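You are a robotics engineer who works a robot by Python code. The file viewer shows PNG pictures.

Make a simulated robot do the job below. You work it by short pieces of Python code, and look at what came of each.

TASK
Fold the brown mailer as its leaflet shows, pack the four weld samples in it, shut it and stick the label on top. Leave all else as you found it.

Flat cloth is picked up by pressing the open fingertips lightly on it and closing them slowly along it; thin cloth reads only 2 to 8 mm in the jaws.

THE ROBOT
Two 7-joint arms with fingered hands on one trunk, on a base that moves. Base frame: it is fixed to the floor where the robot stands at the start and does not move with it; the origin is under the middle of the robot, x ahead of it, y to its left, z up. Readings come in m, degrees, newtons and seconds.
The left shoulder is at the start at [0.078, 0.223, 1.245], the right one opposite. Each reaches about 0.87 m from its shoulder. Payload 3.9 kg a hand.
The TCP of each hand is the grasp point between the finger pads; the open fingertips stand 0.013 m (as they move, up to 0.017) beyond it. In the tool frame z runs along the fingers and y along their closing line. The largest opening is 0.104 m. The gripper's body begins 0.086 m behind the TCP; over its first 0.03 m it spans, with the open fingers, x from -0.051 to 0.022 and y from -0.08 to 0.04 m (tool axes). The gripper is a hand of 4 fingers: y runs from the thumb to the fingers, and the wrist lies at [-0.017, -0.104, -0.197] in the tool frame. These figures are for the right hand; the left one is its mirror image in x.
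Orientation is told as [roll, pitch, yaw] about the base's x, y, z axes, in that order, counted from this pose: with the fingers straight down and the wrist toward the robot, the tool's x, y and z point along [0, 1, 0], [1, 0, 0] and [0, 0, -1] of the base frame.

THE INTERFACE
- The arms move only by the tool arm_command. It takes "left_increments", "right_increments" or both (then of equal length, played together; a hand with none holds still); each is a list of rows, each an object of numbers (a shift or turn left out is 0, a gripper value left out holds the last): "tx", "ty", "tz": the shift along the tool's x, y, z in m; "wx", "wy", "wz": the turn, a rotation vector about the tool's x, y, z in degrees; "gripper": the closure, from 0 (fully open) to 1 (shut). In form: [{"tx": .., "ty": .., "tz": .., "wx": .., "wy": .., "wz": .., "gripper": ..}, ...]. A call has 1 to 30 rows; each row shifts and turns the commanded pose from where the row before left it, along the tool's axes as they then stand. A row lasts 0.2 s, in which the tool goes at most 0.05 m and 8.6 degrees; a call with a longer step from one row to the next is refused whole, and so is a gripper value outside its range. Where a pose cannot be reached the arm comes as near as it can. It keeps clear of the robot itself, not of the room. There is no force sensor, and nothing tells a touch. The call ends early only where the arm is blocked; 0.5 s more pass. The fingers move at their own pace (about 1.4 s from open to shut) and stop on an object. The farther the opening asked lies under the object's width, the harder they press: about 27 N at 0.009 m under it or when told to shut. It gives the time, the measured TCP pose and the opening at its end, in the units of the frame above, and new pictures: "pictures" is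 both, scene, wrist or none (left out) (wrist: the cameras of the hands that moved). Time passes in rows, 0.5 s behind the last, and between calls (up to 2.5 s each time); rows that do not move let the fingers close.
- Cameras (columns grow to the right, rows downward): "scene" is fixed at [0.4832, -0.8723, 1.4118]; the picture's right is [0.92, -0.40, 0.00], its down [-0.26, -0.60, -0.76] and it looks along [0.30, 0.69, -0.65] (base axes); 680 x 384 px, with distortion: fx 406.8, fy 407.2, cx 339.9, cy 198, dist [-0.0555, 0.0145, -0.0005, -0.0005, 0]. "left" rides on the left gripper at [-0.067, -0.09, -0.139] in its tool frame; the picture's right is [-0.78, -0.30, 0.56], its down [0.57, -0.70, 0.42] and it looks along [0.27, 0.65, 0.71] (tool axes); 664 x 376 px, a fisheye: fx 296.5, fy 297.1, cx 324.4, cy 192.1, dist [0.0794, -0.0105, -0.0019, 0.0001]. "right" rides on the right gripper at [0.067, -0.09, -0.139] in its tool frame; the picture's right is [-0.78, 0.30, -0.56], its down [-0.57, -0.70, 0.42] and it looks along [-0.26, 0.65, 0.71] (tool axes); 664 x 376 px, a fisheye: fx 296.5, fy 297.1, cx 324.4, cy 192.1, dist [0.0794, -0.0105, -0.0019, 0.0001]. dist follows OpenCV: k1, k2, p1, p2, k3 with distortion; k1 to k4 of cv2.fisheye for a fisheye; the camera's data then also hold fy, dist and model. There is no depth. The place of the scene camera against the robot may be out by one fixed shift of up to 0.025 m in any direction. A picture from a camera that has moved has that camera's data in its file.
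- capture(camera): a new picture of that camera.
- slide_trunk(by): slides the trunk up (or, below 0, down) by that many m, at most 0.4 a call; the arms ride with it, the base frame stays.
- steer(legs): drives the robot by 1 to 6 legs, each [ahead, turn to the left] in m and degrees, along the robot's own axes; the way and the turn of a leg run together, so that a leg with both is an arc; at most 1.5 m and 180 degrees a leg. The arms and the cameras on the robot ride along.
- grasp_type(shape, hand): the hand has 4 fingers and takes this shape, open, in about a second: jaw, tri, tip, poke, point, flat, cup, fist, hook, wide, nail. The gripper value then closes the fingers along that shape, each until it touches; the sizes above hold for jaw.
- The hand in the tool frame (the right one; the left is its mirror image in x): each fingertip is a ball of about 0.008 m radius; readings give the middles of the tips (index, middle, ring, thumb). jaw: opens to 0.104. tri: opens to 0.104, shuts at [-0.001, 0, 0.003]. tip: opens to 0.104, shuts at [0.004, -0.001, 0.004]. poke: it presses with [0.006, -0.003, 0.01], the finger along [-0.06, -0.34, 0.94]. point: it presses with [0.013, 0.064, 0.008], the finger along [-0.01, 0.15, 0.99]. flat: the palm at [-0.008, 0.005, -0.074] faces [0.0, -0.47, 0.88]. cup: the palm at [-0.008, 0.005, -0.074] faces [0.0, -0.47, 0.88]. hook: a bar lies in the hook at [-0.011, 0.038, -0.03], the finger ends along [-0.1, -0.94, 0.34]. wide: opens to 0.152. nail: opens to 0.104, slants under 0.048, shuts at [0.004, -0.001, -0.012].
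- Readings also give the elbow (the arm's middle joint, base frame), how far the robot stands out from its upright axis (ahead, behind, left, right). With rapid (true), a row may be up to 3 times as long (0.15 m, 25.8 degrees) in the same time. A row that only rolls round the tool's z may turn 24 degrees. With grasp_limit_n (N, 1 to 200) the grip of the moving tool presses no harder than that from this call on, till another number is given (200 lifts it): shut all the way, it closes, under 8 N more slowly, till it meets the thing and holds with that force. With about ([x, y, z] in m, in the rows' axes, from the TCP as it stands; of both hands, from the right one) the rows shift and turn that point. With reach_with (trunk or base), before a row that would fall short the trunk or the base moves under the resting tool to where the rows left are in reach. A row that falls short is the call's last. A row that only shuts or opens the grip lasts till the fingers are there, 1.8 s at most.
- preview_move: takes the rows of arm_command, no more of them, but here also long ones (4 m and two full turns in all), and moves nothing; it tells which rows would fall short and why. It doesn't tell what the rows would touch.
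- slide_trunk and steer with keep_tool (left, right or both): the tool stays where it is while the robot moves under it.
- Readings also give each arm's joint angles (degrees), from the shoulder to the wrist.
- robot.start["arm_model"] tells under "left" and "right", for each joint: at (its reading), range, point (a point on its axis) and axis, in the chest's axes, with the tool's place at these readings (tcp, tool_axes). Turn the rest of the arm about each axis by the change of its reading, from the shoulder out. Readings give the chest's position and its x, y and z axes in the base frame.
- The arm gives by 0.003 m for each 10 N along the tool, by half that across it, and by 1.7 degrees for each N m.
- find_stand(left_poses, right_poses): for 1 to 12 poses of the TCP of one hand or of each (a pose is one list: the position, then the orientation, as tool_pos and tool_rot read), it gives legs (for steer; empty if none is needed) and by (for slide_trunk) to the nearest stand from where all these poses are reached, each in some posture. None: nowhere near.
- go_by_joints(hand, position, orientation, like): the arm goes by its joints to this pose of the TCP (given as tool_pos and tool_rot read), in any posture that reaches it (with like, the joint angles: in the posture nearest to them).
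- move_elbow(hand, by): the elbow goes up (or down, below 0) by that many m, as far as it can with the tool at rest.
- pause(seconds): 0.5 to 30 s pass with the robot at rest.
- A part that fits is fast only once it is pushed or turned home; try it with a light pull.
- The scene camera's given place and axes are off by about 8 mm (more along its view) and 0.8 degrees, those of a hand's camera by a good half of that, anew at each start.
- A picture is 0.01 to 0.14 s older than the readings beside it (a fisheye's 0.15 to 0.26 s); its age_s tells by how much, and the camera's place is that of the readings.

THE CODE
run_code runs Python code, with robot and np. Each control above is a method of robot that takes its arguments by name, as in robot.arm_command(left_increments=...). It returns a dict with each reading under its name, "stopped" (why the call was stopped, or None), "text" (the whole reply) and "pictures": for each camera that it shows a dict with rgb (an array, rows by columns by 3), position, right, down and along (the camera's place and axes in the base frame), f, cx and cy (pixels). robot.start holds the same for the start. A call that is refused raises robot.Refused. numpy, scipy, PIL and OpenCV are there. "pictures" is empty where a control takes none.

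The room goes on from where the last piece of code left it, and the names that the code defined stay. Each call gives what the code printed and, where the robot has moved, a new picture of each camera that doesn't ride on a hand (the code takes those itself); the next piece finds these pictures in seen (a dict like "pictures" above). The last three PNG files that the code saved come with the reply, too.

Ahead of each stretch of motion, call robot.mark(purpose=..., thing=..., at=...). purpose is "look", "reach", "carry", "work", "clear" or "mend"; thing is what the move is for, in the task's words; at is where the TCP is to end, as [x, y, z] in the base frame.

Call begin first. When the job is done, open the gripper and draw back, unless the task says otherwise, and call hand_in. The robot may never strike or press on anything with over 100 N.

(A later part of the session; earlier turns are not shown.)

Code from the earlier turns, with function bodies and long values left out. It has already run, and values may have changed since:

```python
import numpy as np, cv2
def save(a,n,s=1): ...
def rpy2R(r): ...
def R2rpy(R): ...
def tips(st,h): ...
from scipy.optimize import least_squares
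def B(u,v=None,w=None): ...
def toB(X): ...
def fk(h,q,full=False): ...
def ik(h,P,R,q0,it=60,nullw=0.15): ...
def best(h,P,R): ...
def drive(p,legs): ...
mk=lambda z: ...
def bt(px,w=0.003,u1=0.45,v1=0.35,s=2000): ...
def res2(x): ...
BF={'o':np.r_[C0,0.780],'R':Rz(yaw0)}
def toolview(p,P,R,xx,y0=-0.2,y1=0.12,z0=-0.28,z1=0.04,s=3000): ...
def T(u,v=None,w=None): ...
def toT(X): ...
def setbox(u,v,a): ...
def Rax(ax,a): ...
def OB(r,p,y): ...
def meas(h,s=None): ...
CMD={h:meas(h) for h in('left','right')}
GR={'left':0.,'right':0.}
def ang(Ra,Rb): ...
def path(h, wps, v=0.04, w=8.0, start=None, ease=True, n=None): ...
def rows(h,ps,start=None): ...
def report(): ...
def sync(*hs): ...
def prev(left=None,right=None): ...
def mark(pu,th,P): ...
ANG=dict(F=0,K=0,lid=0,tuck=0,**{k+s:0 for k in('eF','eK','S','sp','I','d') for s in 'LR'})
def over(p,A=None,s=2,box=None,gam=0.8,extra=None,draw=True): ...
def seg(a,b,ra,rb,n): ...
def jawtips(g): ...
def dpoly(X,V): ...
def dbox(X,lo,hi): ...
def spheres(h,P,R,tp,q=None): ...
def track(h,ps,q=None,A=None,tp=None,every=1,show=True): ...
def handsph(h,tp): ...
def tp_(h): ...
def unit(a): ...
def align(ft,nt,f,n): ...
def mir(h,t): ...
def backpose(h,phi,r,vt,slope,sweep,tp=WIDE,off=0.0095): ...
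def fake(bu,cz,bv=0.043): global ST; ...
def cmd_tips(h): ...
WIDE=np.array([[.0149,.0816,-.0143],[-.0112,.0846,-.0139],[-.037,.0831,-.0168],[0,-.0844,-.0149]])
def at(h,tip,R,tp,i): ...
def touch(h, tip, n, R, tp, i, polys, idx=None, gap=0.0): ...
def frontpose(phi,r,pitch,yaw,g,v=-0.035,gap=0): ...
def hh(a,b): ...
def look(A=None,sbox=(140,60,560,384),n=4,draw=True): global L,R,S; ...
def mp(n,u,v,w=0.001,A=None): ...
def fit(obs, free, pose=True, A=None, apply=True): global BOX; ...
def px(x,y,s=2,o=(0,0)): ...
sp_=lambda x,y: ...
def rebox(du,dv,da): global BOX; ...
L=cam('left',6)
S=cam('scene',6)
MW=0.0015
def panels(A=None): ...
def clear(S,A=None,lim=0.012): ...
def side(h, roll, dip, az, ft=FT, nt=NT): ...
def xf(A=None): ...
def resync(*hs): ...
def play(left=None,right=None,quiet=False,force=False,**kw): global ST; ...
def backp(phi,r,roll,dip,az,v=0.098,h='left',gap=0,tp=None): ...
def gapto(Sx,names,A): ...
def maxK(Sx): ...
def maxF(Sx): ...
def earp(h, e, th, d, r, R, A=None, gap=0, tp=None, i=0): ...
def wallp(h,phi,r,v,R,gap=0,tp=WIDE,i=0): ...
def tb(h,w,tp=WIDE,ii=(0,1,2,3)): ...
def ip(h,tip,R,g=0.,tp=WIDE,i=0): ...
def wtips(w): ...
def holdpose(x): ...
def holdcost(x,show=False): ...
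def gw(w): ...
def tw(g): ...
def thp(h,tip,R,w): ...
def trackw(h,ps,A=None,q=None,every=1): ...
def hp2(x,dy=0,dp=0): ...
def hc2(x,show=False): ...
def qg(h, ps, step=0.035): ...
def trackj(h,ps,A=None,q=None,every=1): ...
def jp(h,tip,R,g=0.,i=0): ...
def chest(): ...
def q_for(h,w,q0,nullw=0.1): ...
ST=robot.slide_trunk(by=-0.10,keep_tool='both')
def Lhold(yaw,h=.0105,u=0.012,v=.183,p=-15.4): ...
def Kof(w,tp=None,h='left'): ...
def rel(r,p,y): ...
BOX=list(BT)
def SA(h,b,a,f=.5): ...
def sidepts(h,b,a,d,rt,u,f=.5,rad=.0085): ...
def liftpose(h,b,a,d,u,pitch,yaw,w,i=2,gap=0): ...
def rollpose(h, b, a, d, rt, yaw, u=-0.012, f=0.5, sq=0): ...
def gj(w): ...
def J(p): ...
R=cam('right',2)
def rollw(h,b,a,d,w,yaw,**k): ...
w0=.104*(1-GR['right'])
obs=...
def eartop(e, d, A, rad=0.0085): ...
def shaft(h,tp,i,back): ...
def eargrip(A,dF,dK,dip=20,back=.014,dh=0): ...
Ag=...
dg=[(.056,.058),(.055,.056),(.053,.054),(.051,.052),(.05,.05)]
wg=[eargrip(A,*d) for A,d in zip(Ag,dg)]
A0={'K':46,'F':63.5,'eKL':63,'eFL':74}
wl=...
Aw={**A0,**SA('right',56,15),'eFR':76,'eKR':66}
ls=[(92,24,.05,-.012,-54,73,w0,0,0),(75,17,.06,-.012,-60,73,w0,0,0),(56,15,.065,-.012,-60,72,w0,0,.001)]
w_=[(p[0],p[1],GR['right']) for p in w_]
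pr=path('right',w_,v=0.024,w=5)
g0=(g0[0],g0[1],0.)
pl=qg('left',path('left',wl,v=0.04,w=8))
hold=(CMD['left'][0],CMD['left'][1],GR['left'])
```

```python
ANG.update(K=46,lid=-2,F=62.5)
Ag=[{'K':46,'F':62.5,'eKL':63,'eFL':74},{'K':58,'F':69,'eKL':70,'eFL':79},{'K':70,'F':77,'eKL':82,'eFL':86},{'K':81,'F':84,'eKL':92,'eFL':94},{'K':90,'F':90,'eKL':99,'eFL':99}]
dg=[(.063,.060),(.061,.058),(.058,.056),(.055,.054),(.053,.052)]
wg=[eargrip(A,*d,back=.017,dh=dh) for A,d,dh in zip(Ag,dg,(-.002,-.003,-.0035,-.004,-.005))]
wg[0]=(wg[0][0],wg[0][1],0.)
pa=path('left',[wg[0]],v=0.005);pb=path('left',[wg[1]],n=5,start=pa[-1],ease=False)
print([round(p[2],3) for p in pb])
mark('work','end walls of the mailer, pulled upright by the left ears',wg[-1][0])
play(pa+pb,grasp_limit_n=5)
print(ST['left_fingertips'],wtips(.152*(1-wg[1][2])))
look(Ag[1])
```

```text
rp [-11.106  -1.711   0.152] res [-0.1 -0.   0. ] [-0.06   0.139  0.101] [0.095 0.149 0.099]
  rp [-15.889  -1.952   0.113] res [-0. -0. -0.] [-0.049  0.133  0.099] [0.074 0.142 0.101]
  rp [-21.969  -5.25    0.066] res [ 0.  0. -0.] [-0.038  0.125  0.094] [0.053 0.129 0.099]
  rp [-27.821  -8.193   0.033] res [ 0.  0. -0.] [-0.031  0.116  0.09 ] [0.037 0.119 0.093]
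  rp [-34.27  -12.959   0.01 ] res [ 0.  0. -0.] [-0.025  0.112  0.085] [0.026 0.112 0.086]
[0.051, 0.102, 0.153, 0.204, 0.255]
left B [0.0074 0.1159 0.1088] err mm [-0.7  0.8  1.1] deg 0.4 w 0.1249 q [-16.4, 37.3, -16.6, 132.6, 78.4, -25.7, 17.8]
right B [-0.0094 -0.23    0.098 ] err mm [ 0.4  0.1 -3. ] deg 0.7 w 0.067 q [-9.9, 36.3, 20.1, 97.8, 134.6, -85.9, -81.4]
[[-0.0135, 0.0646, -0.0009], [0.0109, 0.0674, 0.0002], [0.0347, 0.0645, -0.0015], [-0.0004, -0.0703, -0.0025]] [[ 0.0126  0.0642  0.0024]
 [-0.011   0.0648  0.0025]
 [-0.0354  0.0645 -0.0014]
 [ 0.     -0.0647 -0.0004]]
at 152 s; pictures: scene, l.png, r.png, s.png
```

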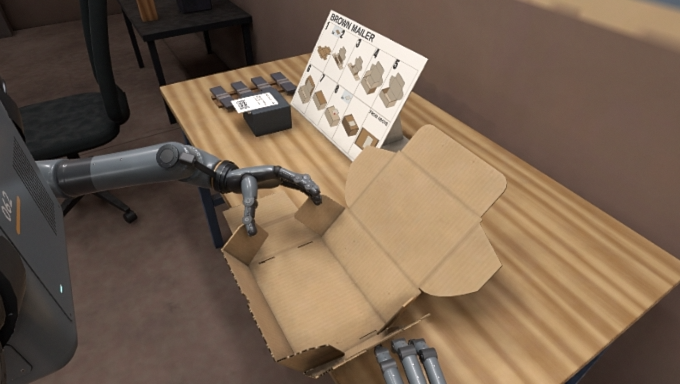

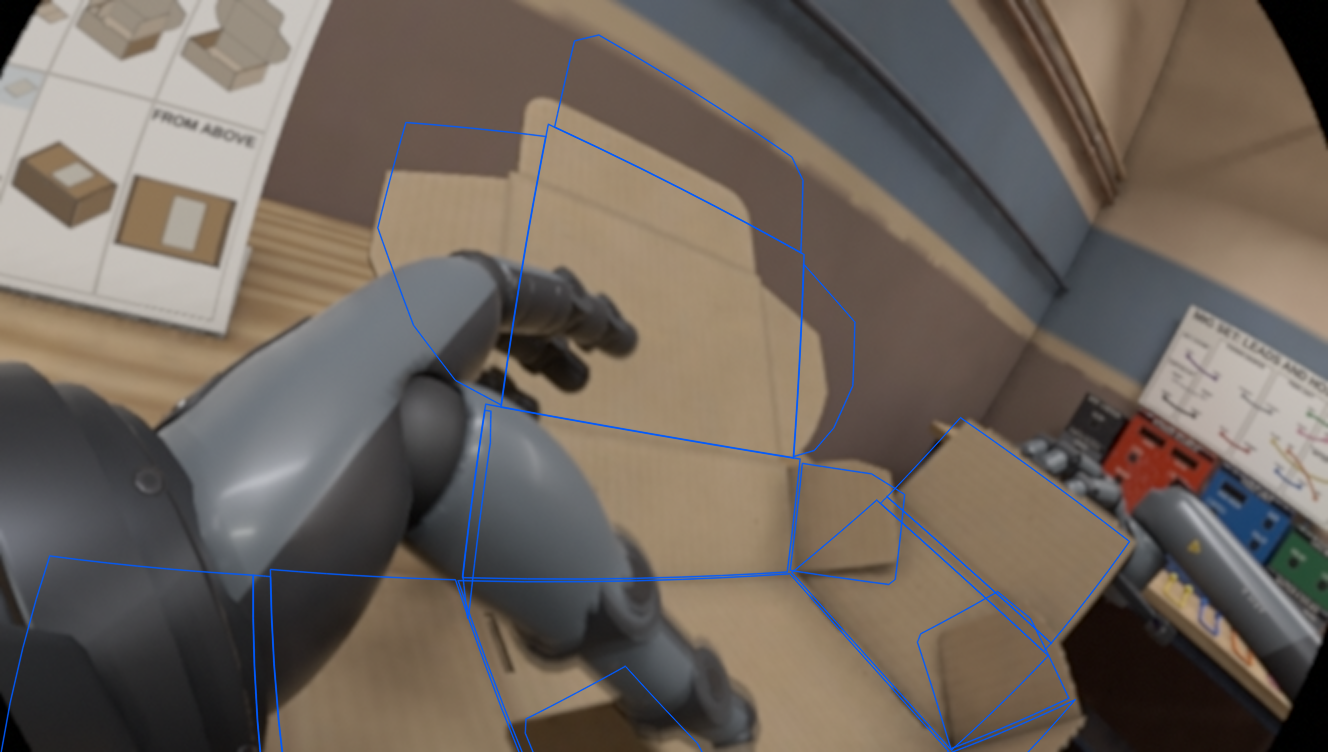

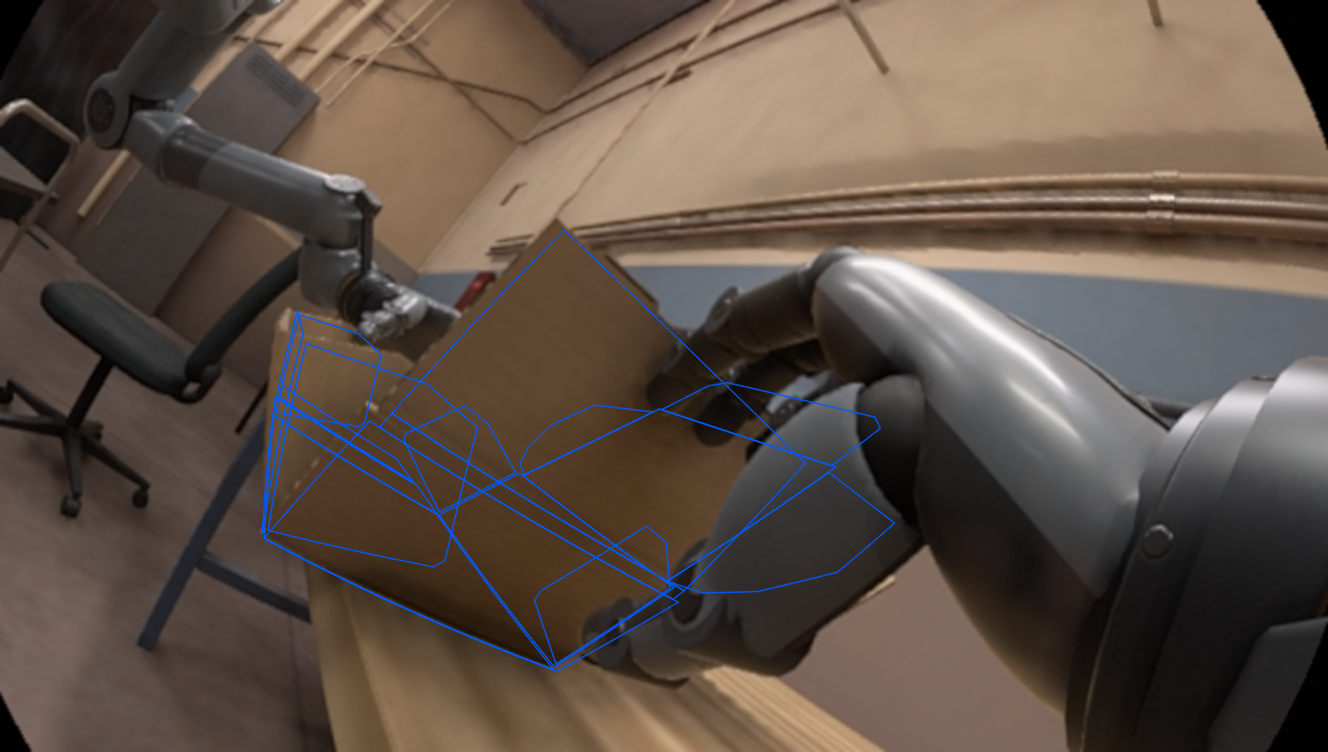

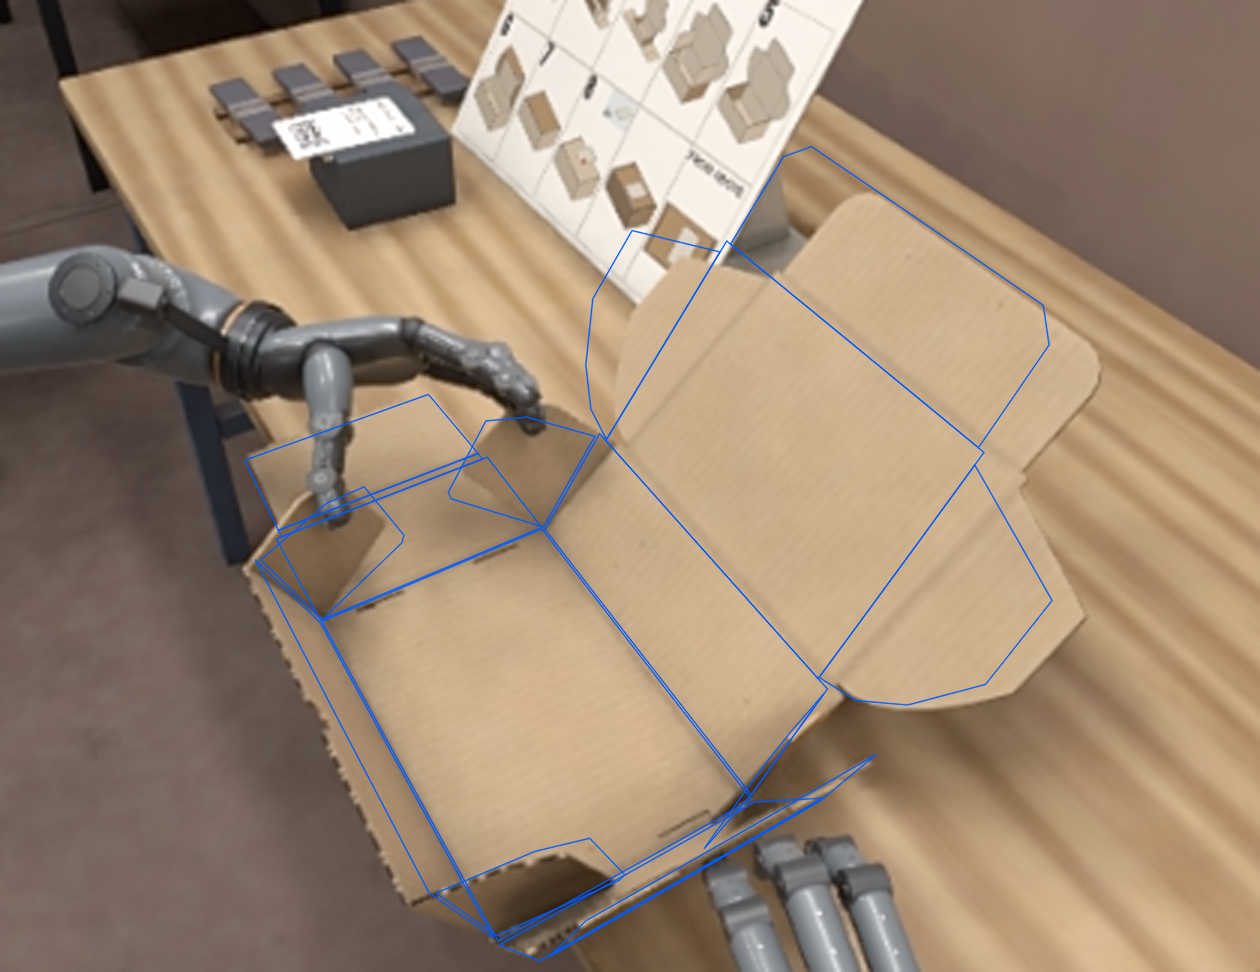

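```python
save(over(S,{'K':46,'F':62,'eKL':60,'eFL':66},8,(210,160,360,290),draw=False),'s.png')
save(over(S,{'K':46,'F':62,'eKL':60,'eFL':66},8,(210,160,360,290)),'s2.png')
save(over(R,None,6,(120,120,260,230),draw=False),'r.png')
print([np.round(toB(t),4) for t in tips(ST,'left')])
```

```text
[array([0.0659, 0.1103, 0.1389]), array([0.0752, 0.1174, 0.1172]), array([0.0786, 0.1272, 0.0955]), array([-0.0605,  0.1201,  0.0909])]
at 152 s; pictures: s.png, s2.png, r.png
```

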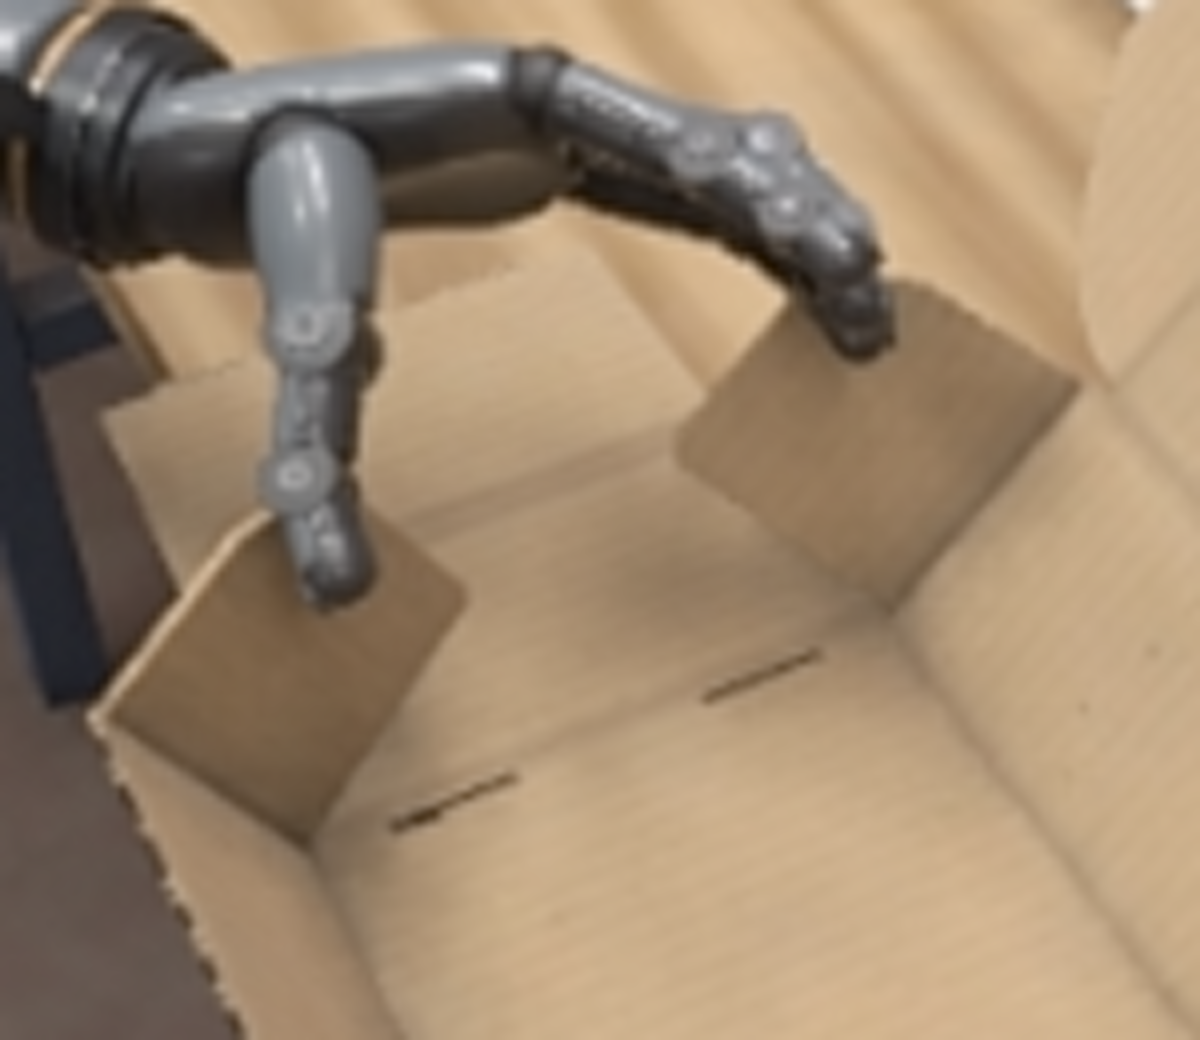

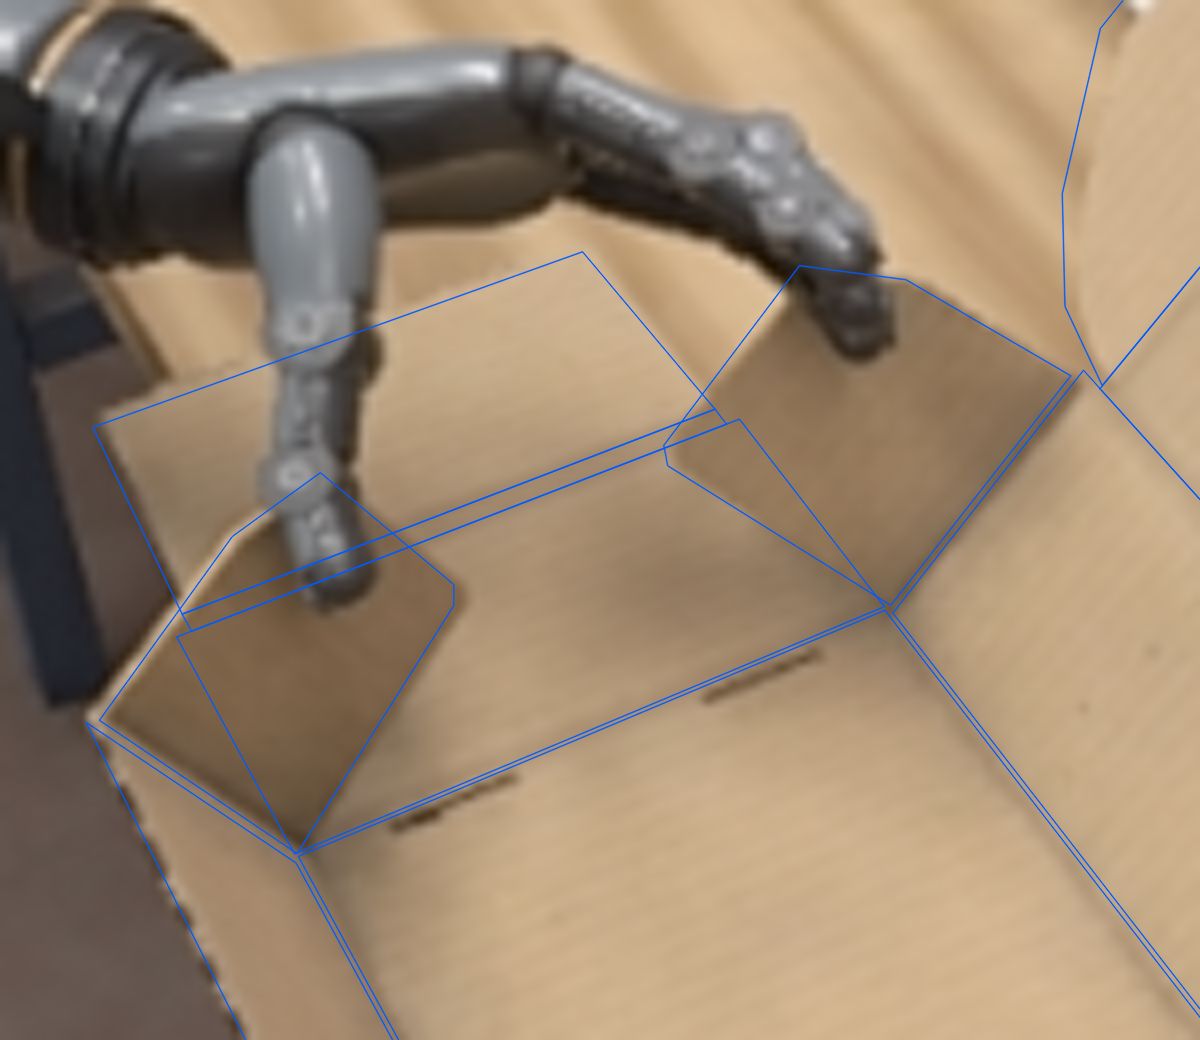

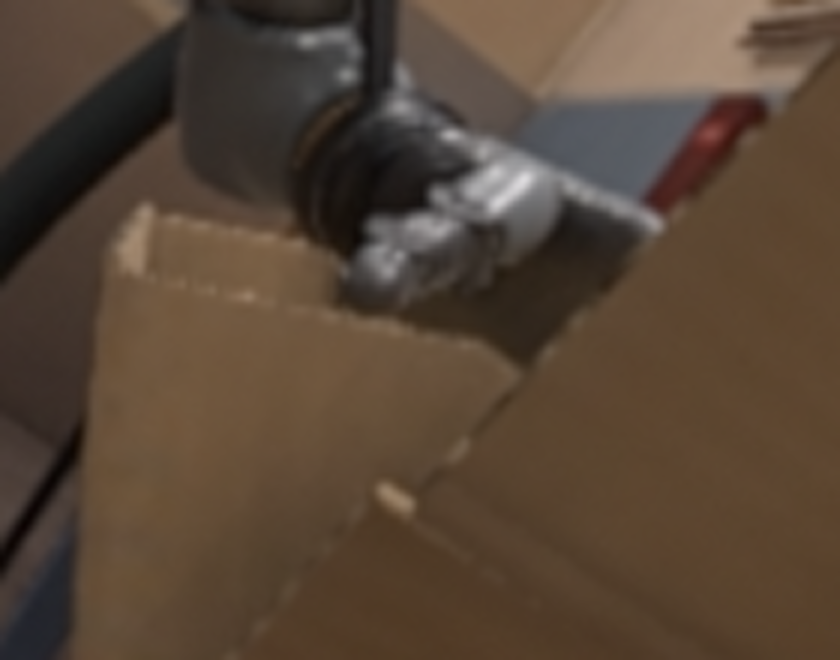

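```python
def edgept(e,d,A):
    X=xf(A)[e];s=1 if e[-1]=='L' else -1;f=1 if e[1]=='K' else -1
    return X[0]@[f*(.0805+np.interp(d,[0,.051,.075],[.0785,.0755,.0635])),s*(.119+d),MW]+X[1]
def eartop(e,d,A,rad=.007):
    p=edgept(e,d,A);t=edgept(e,d+.002,A)-edgept(e,d-.002,A);n=unit(np.array([-t[2],0,t[0]]));n*=np.sign(n[2]);return p+rad*n
def grip2(a,b,dip=1,back=.011):
    # thumb shaft through a, ring shaft through b (box frame)
    def pts(w): tp=mir('left',wtips(w)) if False else np.array([mir('left',t) for t in wtips(w)]);return tp[3]-[0,0,back],tp[2]-[0,0,back]
    def fn(x): t,r=pts(x[2]);return rpy2R([dip-90,x[0],x[1]])@(r-t)-(b-a)
    s=least_squares(fn,[-15,0,.1],x_scale=[10,10,.01],bounds=([-60,-60,0],[40,60,.152]));x=s.x;Rx=OB(dip-90,x[0],x[1]);t,r=pts(x[2])
    print('  rp',np.round(x,3),'res',np.round(s.fun*1000,1),np.round(a,3),np.round(b,3))
    return B(b)-Rx@r,Rx,gw(x[2])
Af={'F':61.5,'eFL':70}
tF=eartop('eFL',.065,Af)
Ks=[46,55,64,73];wg=[]
for k,dz in zip(Ks,(-.001,-.003,-.0035,-.0035)):
    b=eartop('eKL',.041,{'K':k,'eKL':62});a=tF+[0,0,dz];a[1]=b[1]
    wg.append(grip2(a,b+[0,0,.001 if k==46 else -.001]))
wg[0]=(wg[0][0],wg[0][1],0.)
up=(meas('left')[0]+[0,0,.008],CMD['left'][1],GR['left'])
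pa=qg('left',path('left',[up,(wg[0][0]+BF['R']@[.002,0,.016],wg[0][1],0.),(*wg[0],.008)],v=0.012,w=6))
q=trackw('left',pa,{'K':46,'eKL':62,**Af})
q=trackw('left',wg,[{'K':k,'eKL':62,**Af} for k in Ks],q)
t=prev(pa+path('left',wg[1:],v=.005,start=pa[-1]))
```

```text
rp [-9.335 -0.851  0.152] res [-1.1 -0.   0.1] [-0.06   0.14   0.098] [0.112 0.14  0.089]
  rp [-11.303  -0.792   0.139] res [-0.  0.  0.] [-0.06   0.14   0.096] [0.099 0.14  0.091]
  rp [-13.084  -0.742   0.124] res [-0.  0. -0.] [-0.06   0.14   0.096] [0.085 0.14  0.092]
  rp [-14.06   -0.726   0.11 ] res [-0.  0. -0.] [-0.06   0.14   0.096] [0.07  0.14  0.092]
0 [[0.066, 0.107, 0.142], [0.079, 0.127, 0.1], [-0.055, 0.118, 0.096]] [-16.  38. -16. 133.  79. -26.  18.] e0.000 m10 eFL:2(#44) eKL:6(#31)
1 [[0.07, 0.11, 0.149], [0.083, 0.127, 0.105], [-0.057, 0.119, 0.103]] [-16.  37. -15. 132.  84. -26.  17.] e0.000 m11 eFL:7(#44) eKL:8(#31)
2 [[0.081, 0.113, 0.153], [0.093, 0.127, 0.107], [-0.057, 0.121, 0.108]] [-15.  35. -13. 130.  93. -28.  13.] e0.000 m14 eFL:10(#44) eKL:7(#30)
3 [[0.094, 0.118, 0.156], [0.105, 0.127, 0.107], [-0.055, 0.124, 0.112]] [-14.  32. -12. 126.  99. -31.  10.] e0.000 m17 eFL:12(#44) eKL:9(#30)
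4 [[0.099, 0.119, 0.154], [0.108, 0.123, 0.105], [-0.051, 0.123, 0.114]] [-13.  27. -10. 123. 103. -35.   8.] e0.000 m20 eKL:5(#30)
5 [[0.104, 0.125, 0.153], [0.114, 0.129, 0.102], [-0.057, 0.129, 0.111]] [-14.  25.  -9. 123. 103. -37.   8.] e0.000 m21 eFL:9(#44) eKL:5(#31)
6 [[0.103, 0.125, 0.145], [0.113, 0.129, 0.094], [-0.058, 0.129, 0.103]] [-14.  23.  -8. 121. 103. -39.   6.] e0.000 m22 eFL:1(#44) eKL:-3(#31)
7 [[0.102, 0.125, 0.139], [0.112, 0.129, 0.089], [-0.059, 0.129, 0.098]] [-14.  21.  -8. 121. 102. -41.   5.] e0.000 m23 eFL:-4(#44) eKL:-5(#31)
0 [[0.102, 0.125, 0.139], [0.112, 0.129, 0.089], [-0.059, 0.129, 0.098]] [-15.  20.  -8. 121. 101. -41.   6.] e0.000 m23 eFL:-4(#44) eKL:-5(#31)
1 [[0.088, 0.125, 0.14], [0.099, 0.129, 0.09], [-0.06, 0.129, 0.096]] [-16.  19.  -6. 121. 103. -44.   2.] e0.000 m22 eFL:-6(#44) eKL:-5(#32)
2 [[0.073, 0.124, 0.14], [0.084, 0.129, 0.092], [-0.06, 0.129, 0.095]] [-18.  17.  -4. 121. 105. -46.  -1.] e0.000 m22 eFL:-6(#44) eKL:-5(#32)
3 [[0.059, 0.124, 0.138], [0.07, 0.129, 0.092], [-0.06, 0.129, 0.095]] [-19.  16.  -3. 122. 105. -48.  -3.] e0.000 m22 eFL:-5(#44) eKL:-4(#32)
15 rows: every row is in reach
left fingertips at the last pose, as now bent (base frame): [[0.664, -0.325, 0.92], [0.67, -0.325, 0.896], [0.675, -0.32, 0.873], [0.54, -0.338, 0.875]]
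at 152 s; pictures: scene
```

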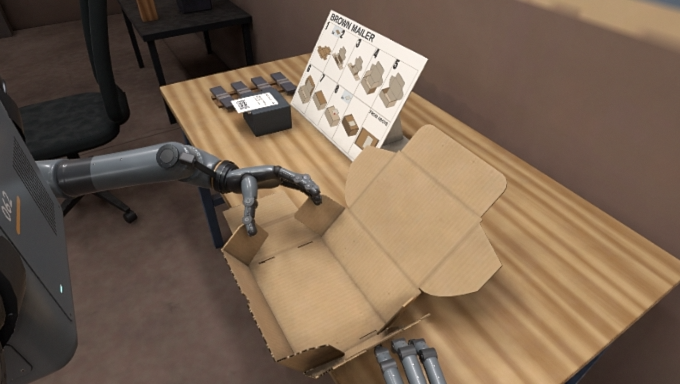

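```python
mark('mend','left ears of the mailer, gripped anew',wg[0][0]);play(pa,quiet=True,grasp_limit_n=6)
mark('work','back wall of the mailer, pulled upright by its ear',wg[-1][0])
pb=path('left',wg[1:],n=9,ease=False);play(pb+[pb[-1]])
print(ST['left_fingertips'],[np.round(toB(t),4) for t in tips(ST,'left')])
ANG.update(K=73,eKL=62,**Af);look()
save(over(S,None,8,(210,160,360,290)),'r.png')
```

```text
left B [0.0015 0.1282 0.1119] err mm [0.6 0.1 1.2] deg 0.3 w 0.1363 q [-18.3, 24.6, -5.9, 121.8, 113.0, -41.3, -5.9]
right B [-0.0093 -0.2301  0.098 ] err mm [ 0.5  0.1 -3. ] deg 0.6 w 0.067 q [-9.9, 36.3, 20.1, 97.8, 134.6, -85.9, -81.4]
[[-0.0139, 0.0715, -0.0055], [0.0113, 0.0753, -0.0054], [0.037, 0.0838, -0.016], [0.0002, -0.0714, -0.0033]] [array([0.0676, 0.1329, 0.1427]), array([0.0773, 0.1331, 0.1191]), array([0.0918, 0.144 , 0.0964]), array([-0.0677,  0.1321,  0.0946])]
at 156 s; pictures: scene, l.png, s.png, r.png
```

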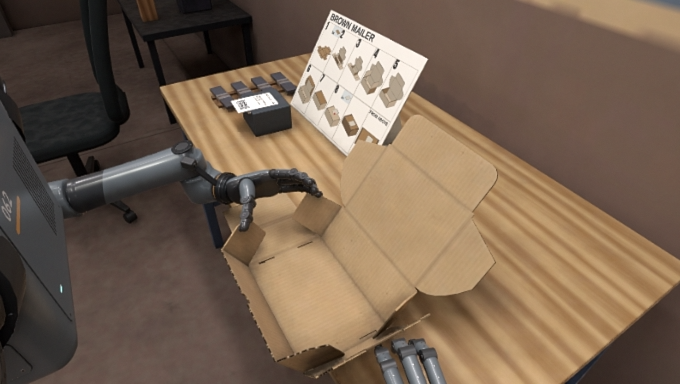

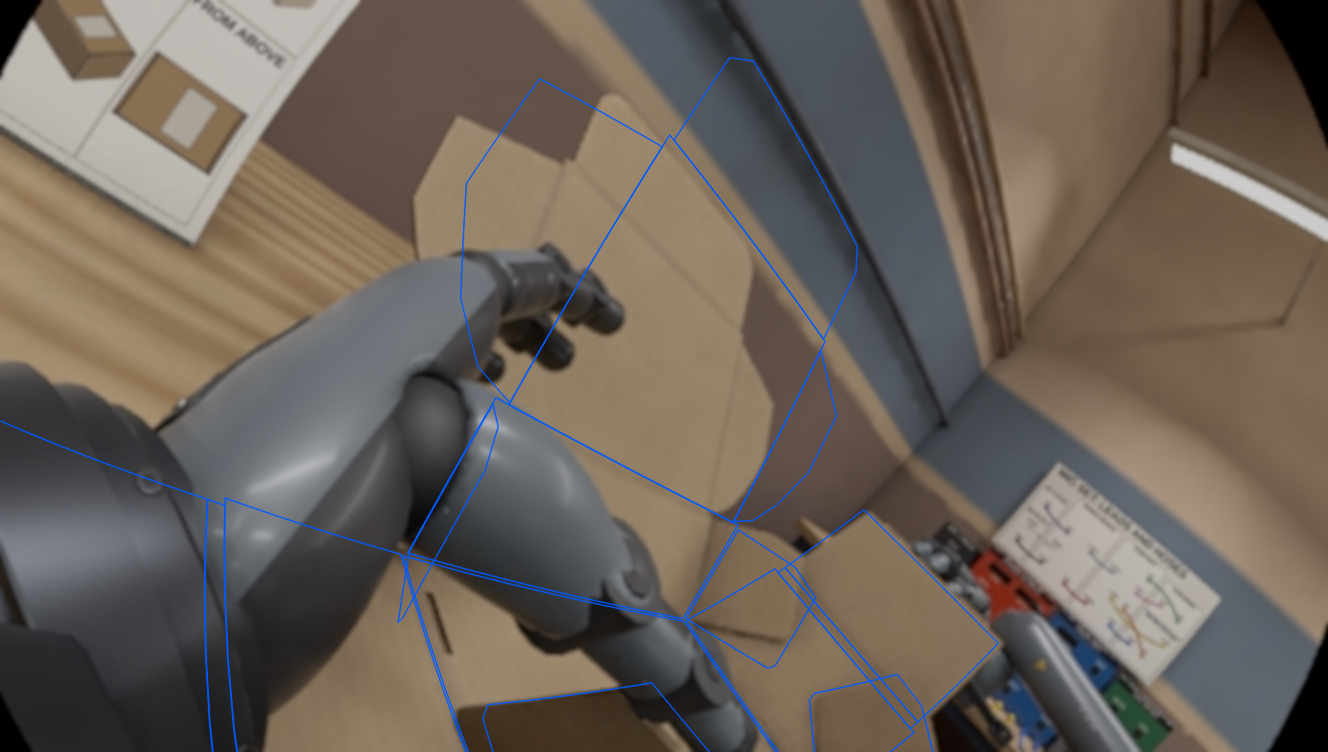

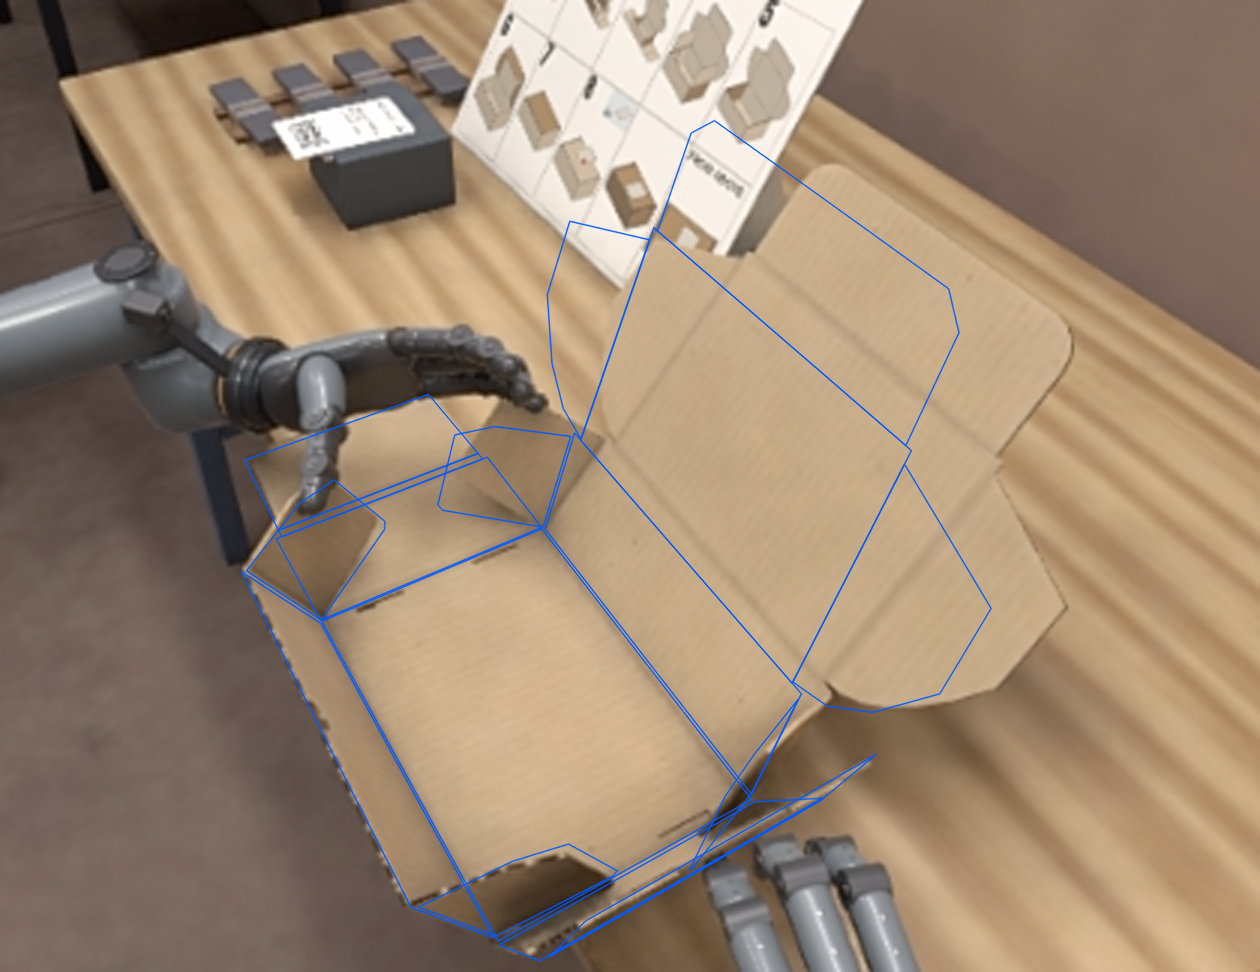

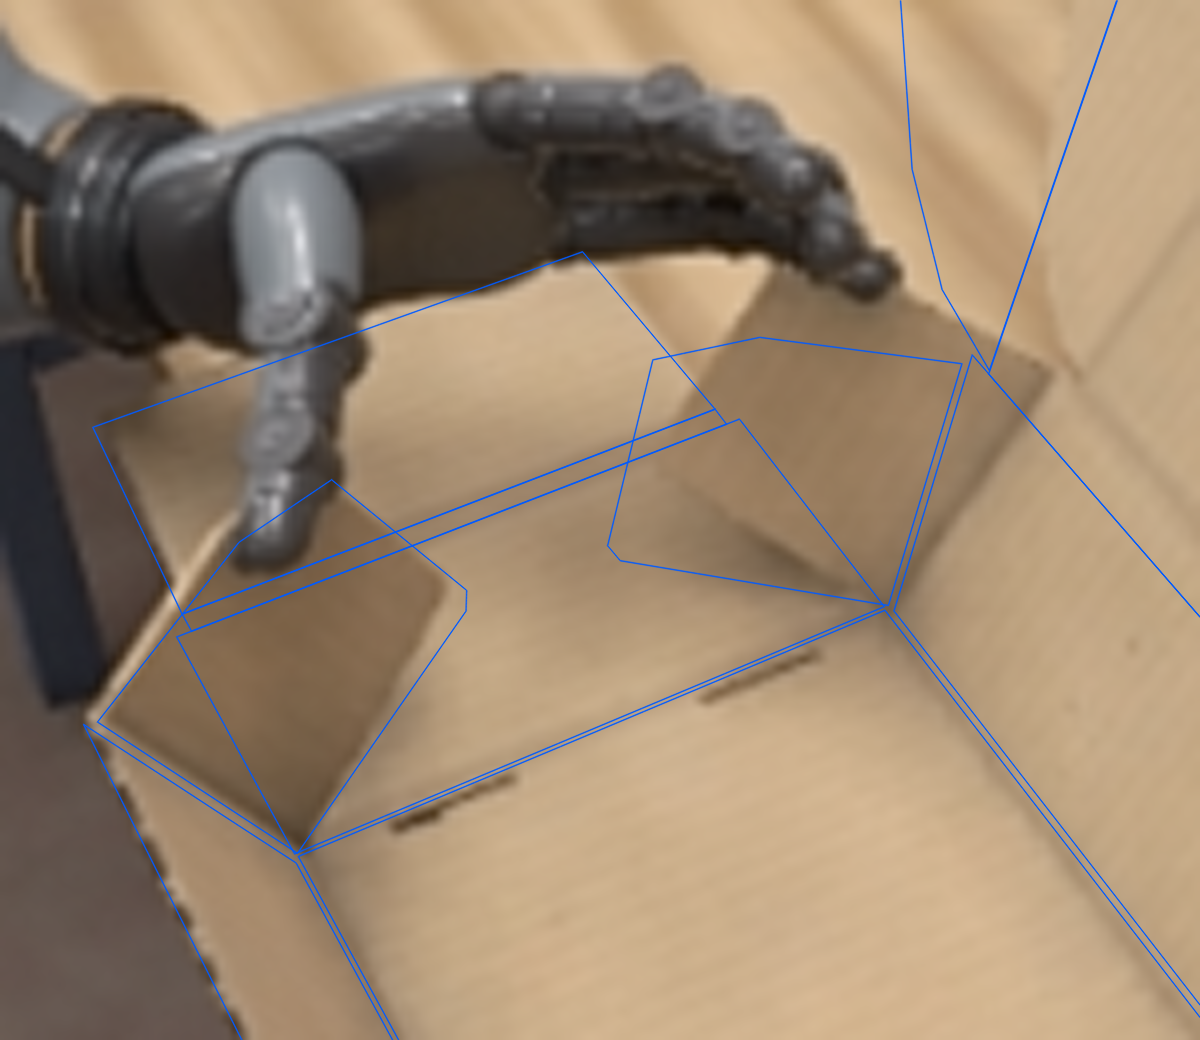

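```python
cpS=lambda x,y:np.array([210+(x+.5)/8-.5,160+(y+.5)/8-.5])
obs=[(S,sp_(997,457),'lid',.316,-.112),(S,sp_(752,253),'lid',.316,.112),(S,sp_(828,683),'lid',.162,-.112),(S,cpS(1052,372),'K',.160,.119),(L,px(567,160),'lid',.316,.112),(L,px(741,330),'lid',.316,-.112),(S,cpS(88,717),'F',-.162,.119),(S,cpS(447,585),'eFL',-.083,.193),(L,px(461,708),'eFL',-.083,.193),(S,cpS(652,460),'eKL',.083,.193),
(S,cpS(390,831),'floor',-.0585,.1167),(S,cpS(516,776),'floor',-.0255,.1167),(S,cpS(700,702),'floor',.0255,.1167),(S,cpS(822,654),'floor',.0585,.1167),(S,sp_(659,838),'floor',.0255,-.1167),(S,sp_(709,812),'floor',.0585,-.1167),(L,px(430,594),'floor',.0585,.1167),(L,px(450,654),'floor',.0255,.1167)]
ANG.update(K=54)
fit(obs,['K','lid','F','eFL','eKL'])
def ringp(k,d,th,pitch,yaw,back=.016,dz=0,tp=WIDE):
    b=eartop('eKL',d,{'K':k,'eKL':th})+[0,0,dz];Rx=OB(-89,pitch,yaw)
    return B(b)-Rx@(mir('left',tp[2])-back*np.array([0,.5,.866])),Rx,0.
sp=[(54,.04,62,-7,-8,.016,.001),(63,.041,64,-8,-9,.016,-.001),(72,.042,66,-10,-10,.016,-.001),(81,.043,68,-14,-9,.016,-.001),(90,.044,70,-21,-5,.016,-.002),(91,.044,70,-24,7,.02,-.003)]
wg=[ringp(*s) for s in sp]
q=trackw('left',wg,[{'K':s[0],'eKL':s[2],'eFL':68,'F':62} for s in sp])
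```

```text
box [-0.1496 -0.0179 -2.1145] {'K': 52.8, 'lid': -1.3, 'F': 61.7, 'eFL': 64.3, 'eKL': 51.4} res [ 1.7  1.8 -1.  -0.8 -1.3 -0.3  1.4 -0.1  0.3 -1.1 -0.   2.7  0.3  0.   1.4  0.3  0.6  1.8  0.3  0.1  0.7 -0.1  0.7  0.3  1.1  0.   0.4  0.   0.9  0.2  0.8
 -0.1 -2.1 -0.4 -1.9  1.1]
0 [[0.099, 0.122, 0.144], [0.107, 0.124, 0.093], [-0.063, 0.146, 0.109]] [-10.  28.  -8. 118. 110. -46.   8.] e0.000 m25 eFL:9(#45) eKL:-1(#31)
1 [[0.082, 0.121, 0.145], [0.091, 0.123, 0.094], [-0.078, 0.148, 0.107]] [-12.  26.  -6. 120. 109. -49.   6.] e0.000 m24 eFL:9(#46) eKL:-2(#31)
2 [[0.064, 0.121, 0.145], [0.075, 0.122, 0.094], [-0.094, 0.15, 0.101]] [-15.  23.  -4. 121. 109. -53.   3.] e0.000 m23 eKL:-1(#31)
3 [[0.045, 0.12, 0.142], [0.06, 0.122, 0.092], [-0.11, 0.146, 0.087]] [-19.  19.  -3. 121. 110. -55.  -4.] e0.000 m23 eKL:-2(#31)
4 [[0.025, 0.119, 0.134], [0.046, 0.121, 0.087], [-0.124, 0.133, 0.061]] [-23.  13.  -3. 120. 112. -58. -18.] e0.000 m24 F:8(#46) eFL:8(#46) eKL:-2(#31)
5 [[0.027, 0.113, 0.133], [0.049, 0.119, 0.086], [-0.117, 0.096, 0.052]] [-29.   7.  -7. 122. 109. -48. -27.] e0.000 m21 F:-9(#44) eFL:-10(#43) eKL:-4(#31)
at 156 s; pictures: none, as the robot has not moved
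```

```python
import inspect
look()
print(BOX, ANG)
print(ST['text'][:1500])
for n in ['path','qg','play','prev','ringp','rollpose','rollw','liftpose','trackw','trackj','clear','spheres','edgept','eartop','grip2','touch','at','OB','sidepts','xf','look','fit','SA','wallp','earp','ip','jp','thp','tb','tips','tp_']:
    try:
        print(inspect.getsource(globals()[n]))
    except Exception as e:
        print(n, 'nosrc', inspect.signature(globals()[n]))
```

```text
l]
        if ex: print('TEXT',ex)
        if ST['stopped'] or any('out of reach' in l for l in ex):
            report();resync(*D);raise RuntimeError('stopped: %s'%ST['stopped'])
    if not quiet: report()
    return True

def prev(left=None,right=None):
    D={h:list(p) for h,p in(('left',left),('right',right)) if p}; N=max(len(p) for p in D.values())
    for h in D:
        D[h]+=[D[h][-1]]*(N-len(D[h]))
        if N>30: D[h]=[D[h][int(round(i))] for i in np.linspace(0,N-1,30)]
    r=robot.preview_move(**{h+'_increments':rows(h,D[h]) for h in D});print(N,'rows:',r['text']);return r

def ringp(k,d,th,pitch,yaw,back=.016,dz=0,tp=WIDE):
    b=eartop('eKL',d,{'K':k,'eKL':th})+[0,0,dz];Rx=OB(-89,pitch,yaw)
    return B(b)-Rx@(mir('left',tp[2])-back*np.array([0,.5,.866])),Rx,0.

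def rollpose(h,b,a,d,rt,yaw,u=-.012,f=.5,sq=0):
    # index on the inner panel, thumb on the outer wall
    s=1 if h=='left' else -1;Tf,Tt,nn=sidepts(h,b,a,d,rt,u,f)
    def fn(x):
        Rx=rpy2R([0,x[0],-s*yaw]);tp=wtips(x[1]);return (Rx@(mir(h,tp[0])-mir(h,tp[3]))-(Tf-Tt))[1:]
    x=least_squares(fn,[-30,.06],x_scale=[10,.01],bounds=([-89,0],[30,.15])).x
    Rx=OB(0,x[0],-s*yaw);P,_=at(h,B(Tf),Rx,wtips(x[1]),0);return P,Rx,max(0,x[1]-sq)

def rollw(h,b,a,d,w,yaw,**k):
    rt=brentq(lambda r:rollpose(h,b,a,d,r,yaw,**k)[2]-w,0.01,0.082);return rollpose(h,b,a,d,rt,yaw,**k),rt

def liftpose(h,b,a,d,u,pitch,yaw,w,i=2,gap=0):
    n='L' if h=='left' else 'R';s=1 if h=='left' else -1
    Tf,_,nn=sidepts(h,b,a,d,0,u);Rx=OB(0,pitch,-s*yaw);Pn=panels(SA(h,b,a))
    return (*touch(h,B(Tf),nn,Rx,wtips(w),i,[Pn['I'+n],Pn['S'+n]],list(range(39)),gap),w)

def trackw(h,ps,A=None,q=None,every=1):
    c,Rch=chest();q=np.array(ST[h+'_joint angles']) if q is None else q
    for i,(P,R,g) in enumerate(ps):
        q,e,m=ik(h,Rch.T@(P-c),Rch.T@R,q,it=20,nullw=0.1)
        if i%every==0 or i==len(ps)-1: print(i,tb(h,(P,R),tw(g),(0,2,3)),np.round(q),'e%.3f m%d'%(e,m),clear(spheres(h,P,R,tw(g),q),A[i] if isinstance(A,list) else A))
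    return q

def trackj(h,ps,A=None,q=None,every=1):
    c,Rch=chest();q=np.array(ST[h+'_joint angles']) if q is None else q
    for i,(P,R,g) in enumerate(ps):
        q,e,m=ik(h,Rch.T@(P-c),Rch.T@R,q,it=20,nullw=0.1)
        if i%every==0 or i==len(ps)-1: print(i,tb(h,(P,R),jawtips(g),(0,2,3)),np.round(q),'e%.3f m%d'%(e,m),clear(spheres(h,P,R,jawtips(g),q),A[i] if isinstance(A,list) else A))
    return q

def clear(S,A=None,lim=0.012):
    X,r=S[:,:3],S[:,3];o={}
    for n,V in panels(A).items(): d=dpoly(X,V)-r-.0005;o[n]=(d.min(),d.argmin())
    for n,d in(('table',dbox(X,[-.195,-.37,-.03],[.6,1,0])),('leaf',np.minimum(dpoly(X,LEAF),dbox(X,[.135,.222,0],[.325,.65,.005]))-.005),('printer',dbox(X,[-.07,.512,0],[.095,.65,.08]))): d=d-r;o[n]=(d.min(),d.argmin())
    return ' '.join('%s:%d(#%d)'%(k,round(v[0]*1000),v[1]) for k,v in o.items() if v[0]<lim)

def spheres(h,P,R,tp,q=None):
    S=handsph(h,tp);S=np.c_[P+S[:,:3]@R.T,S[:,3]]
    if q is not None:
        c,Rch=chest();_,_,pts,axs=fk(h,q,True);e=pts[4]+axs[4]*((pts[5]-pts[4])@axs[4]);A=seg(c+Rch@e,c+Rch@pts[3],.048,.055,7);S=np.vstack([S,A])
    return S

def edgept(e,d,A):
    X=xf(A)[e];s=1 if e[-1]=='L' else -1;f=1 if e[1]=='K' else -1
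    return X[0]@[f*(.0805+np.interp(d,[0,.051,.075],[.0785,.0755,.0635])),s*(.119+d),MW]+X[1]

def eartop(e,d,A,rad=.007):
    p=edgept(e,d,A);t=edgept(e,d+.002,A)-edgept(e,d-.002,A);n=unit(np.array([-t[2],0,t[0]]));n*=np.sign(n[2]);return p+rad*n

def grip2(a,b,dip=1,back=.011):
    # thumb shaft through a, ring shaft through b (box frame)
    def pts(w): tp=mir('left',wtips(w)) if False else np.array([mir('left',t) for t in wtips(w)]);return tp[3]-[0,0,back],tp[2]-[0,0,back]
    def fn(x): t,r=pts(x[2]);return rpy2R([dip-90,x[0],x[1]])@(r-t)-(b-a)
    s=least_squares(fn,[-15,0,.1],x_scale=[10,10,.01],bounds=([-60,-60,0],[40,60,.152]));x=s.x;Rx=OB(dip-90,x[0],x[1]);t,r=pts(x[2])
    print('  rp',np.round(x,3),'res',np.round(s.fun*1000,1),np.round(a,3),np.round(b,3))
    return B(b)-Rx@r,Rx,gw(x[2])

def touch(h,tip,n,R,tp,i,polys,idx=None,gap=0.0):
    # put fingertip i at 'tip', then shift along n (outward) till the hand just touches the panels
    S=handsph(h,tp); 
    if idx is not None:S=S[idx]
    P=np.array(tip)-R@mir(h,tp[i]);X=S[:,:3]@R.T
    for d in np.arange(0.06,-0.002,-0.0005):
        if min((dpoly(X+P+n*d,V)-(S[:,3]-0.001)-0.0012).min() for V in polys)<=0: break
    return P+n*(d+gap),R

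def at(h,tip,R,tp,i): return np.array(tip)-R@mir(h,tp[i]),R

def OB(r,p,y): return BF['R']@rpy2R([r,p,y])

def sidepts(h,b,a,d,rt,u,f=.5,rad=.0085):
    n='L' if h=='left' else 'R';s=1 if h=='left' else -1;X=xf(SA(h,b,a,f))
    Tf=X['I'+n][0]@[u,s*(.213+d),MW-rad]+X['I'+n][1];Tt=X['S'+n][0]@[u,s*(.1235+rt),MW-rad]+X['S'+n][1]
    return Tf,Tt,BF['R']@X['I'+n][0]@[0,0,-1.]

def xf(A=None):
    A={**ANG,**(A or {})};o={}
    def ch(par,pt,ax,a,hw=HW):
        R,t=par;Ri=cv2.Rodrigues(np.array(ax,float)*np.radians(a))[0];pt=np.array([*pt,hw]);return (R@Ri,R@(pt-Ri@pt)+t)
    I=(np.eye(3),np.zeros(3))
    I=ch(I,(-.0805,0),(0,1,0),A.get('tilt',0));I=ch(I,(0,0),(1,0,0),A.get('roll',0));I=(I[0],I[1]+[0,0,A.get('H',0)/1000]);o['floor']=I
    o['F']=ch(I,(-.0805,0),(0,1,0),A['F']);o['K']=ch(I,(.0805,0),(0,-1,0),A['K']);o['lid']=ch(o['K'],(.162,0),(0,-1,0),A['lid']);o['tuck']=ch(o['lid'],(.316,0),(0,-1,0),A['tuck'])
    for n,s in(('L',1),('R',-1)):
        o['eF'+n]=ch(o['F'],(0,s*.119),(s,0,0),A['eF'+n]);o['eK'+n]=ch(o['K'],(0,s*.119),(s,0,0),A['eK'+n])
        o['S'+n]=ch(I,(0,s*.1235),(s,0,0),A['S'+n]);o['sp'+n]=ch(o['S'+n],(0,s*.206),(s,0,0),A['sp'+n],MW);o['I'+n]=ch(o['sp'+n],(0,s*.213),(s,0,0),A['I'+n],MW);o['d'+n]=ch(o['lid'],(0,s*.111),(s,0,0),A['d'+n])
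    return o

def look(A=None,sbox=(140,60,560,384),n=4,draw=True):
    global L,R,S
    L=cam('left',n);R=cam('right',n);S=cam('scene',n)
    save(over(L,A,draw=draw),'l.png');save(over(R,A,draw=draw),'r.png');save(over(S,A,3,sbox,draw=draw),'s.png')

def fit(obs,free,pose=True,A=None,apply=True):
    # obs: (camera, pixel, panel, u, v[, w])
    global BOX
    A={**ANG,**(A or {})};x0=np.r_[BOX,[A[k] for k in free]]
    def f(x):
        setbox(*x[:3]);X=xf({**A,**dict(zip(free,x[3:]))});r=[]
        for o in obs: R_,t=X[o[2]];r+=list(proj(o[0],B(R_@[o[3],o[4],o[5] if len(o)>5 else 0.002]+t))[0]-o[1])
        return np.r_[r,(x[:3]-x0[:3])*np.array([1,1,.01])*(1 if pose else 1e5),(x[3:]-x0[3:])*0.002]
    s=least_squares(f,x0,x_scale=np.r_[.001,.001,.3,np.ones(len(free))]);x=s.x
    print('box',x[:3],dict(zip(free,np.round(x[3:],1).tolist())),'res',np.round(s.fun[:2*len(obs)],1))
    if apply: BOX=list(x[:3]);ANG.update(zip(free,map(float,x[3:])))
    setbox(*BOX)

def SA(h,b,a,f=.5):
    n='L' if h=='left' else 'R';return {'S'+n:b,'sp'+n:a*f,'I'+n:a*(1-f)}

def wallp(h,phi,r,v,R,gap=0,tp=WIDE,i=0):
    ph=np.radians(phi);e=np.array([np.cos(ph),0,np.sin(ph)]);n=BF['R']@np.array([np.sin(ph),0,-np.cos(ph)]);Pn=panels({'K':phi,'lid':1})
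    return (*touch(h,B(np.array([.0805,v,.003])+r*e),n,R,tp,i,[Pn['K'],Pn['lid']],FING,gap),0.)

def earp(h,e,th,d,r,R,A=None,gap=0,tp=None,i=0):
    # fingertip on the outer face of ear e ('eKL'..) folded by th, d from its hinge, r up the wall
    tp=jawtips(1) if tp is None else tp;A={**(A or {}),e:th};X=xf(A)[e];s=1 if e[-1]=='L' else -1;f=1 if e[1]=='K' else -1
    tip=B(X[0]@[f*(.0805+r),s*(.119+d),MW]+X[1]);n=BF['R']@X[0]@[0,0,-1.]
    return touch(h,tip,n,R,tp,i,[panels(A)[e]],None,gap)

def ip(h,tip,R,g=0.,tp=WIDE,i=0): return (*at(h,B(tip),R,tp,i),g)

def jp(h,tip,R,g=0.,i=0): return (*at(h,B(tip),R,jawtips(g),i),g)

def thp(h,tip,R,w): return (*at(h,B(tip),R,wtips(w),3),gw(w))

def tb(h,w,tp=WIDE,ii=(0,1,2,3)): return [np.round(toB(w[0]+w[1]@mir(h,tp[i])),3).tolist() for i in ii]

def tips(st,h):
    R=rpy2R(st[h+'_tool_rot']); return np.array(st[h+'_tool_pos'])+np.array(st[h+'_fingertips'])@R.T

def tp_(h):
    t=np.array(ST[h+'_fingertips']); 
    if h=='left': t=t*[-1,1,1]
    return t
at 156 s; pictures: l.png, r.png, s.png
```

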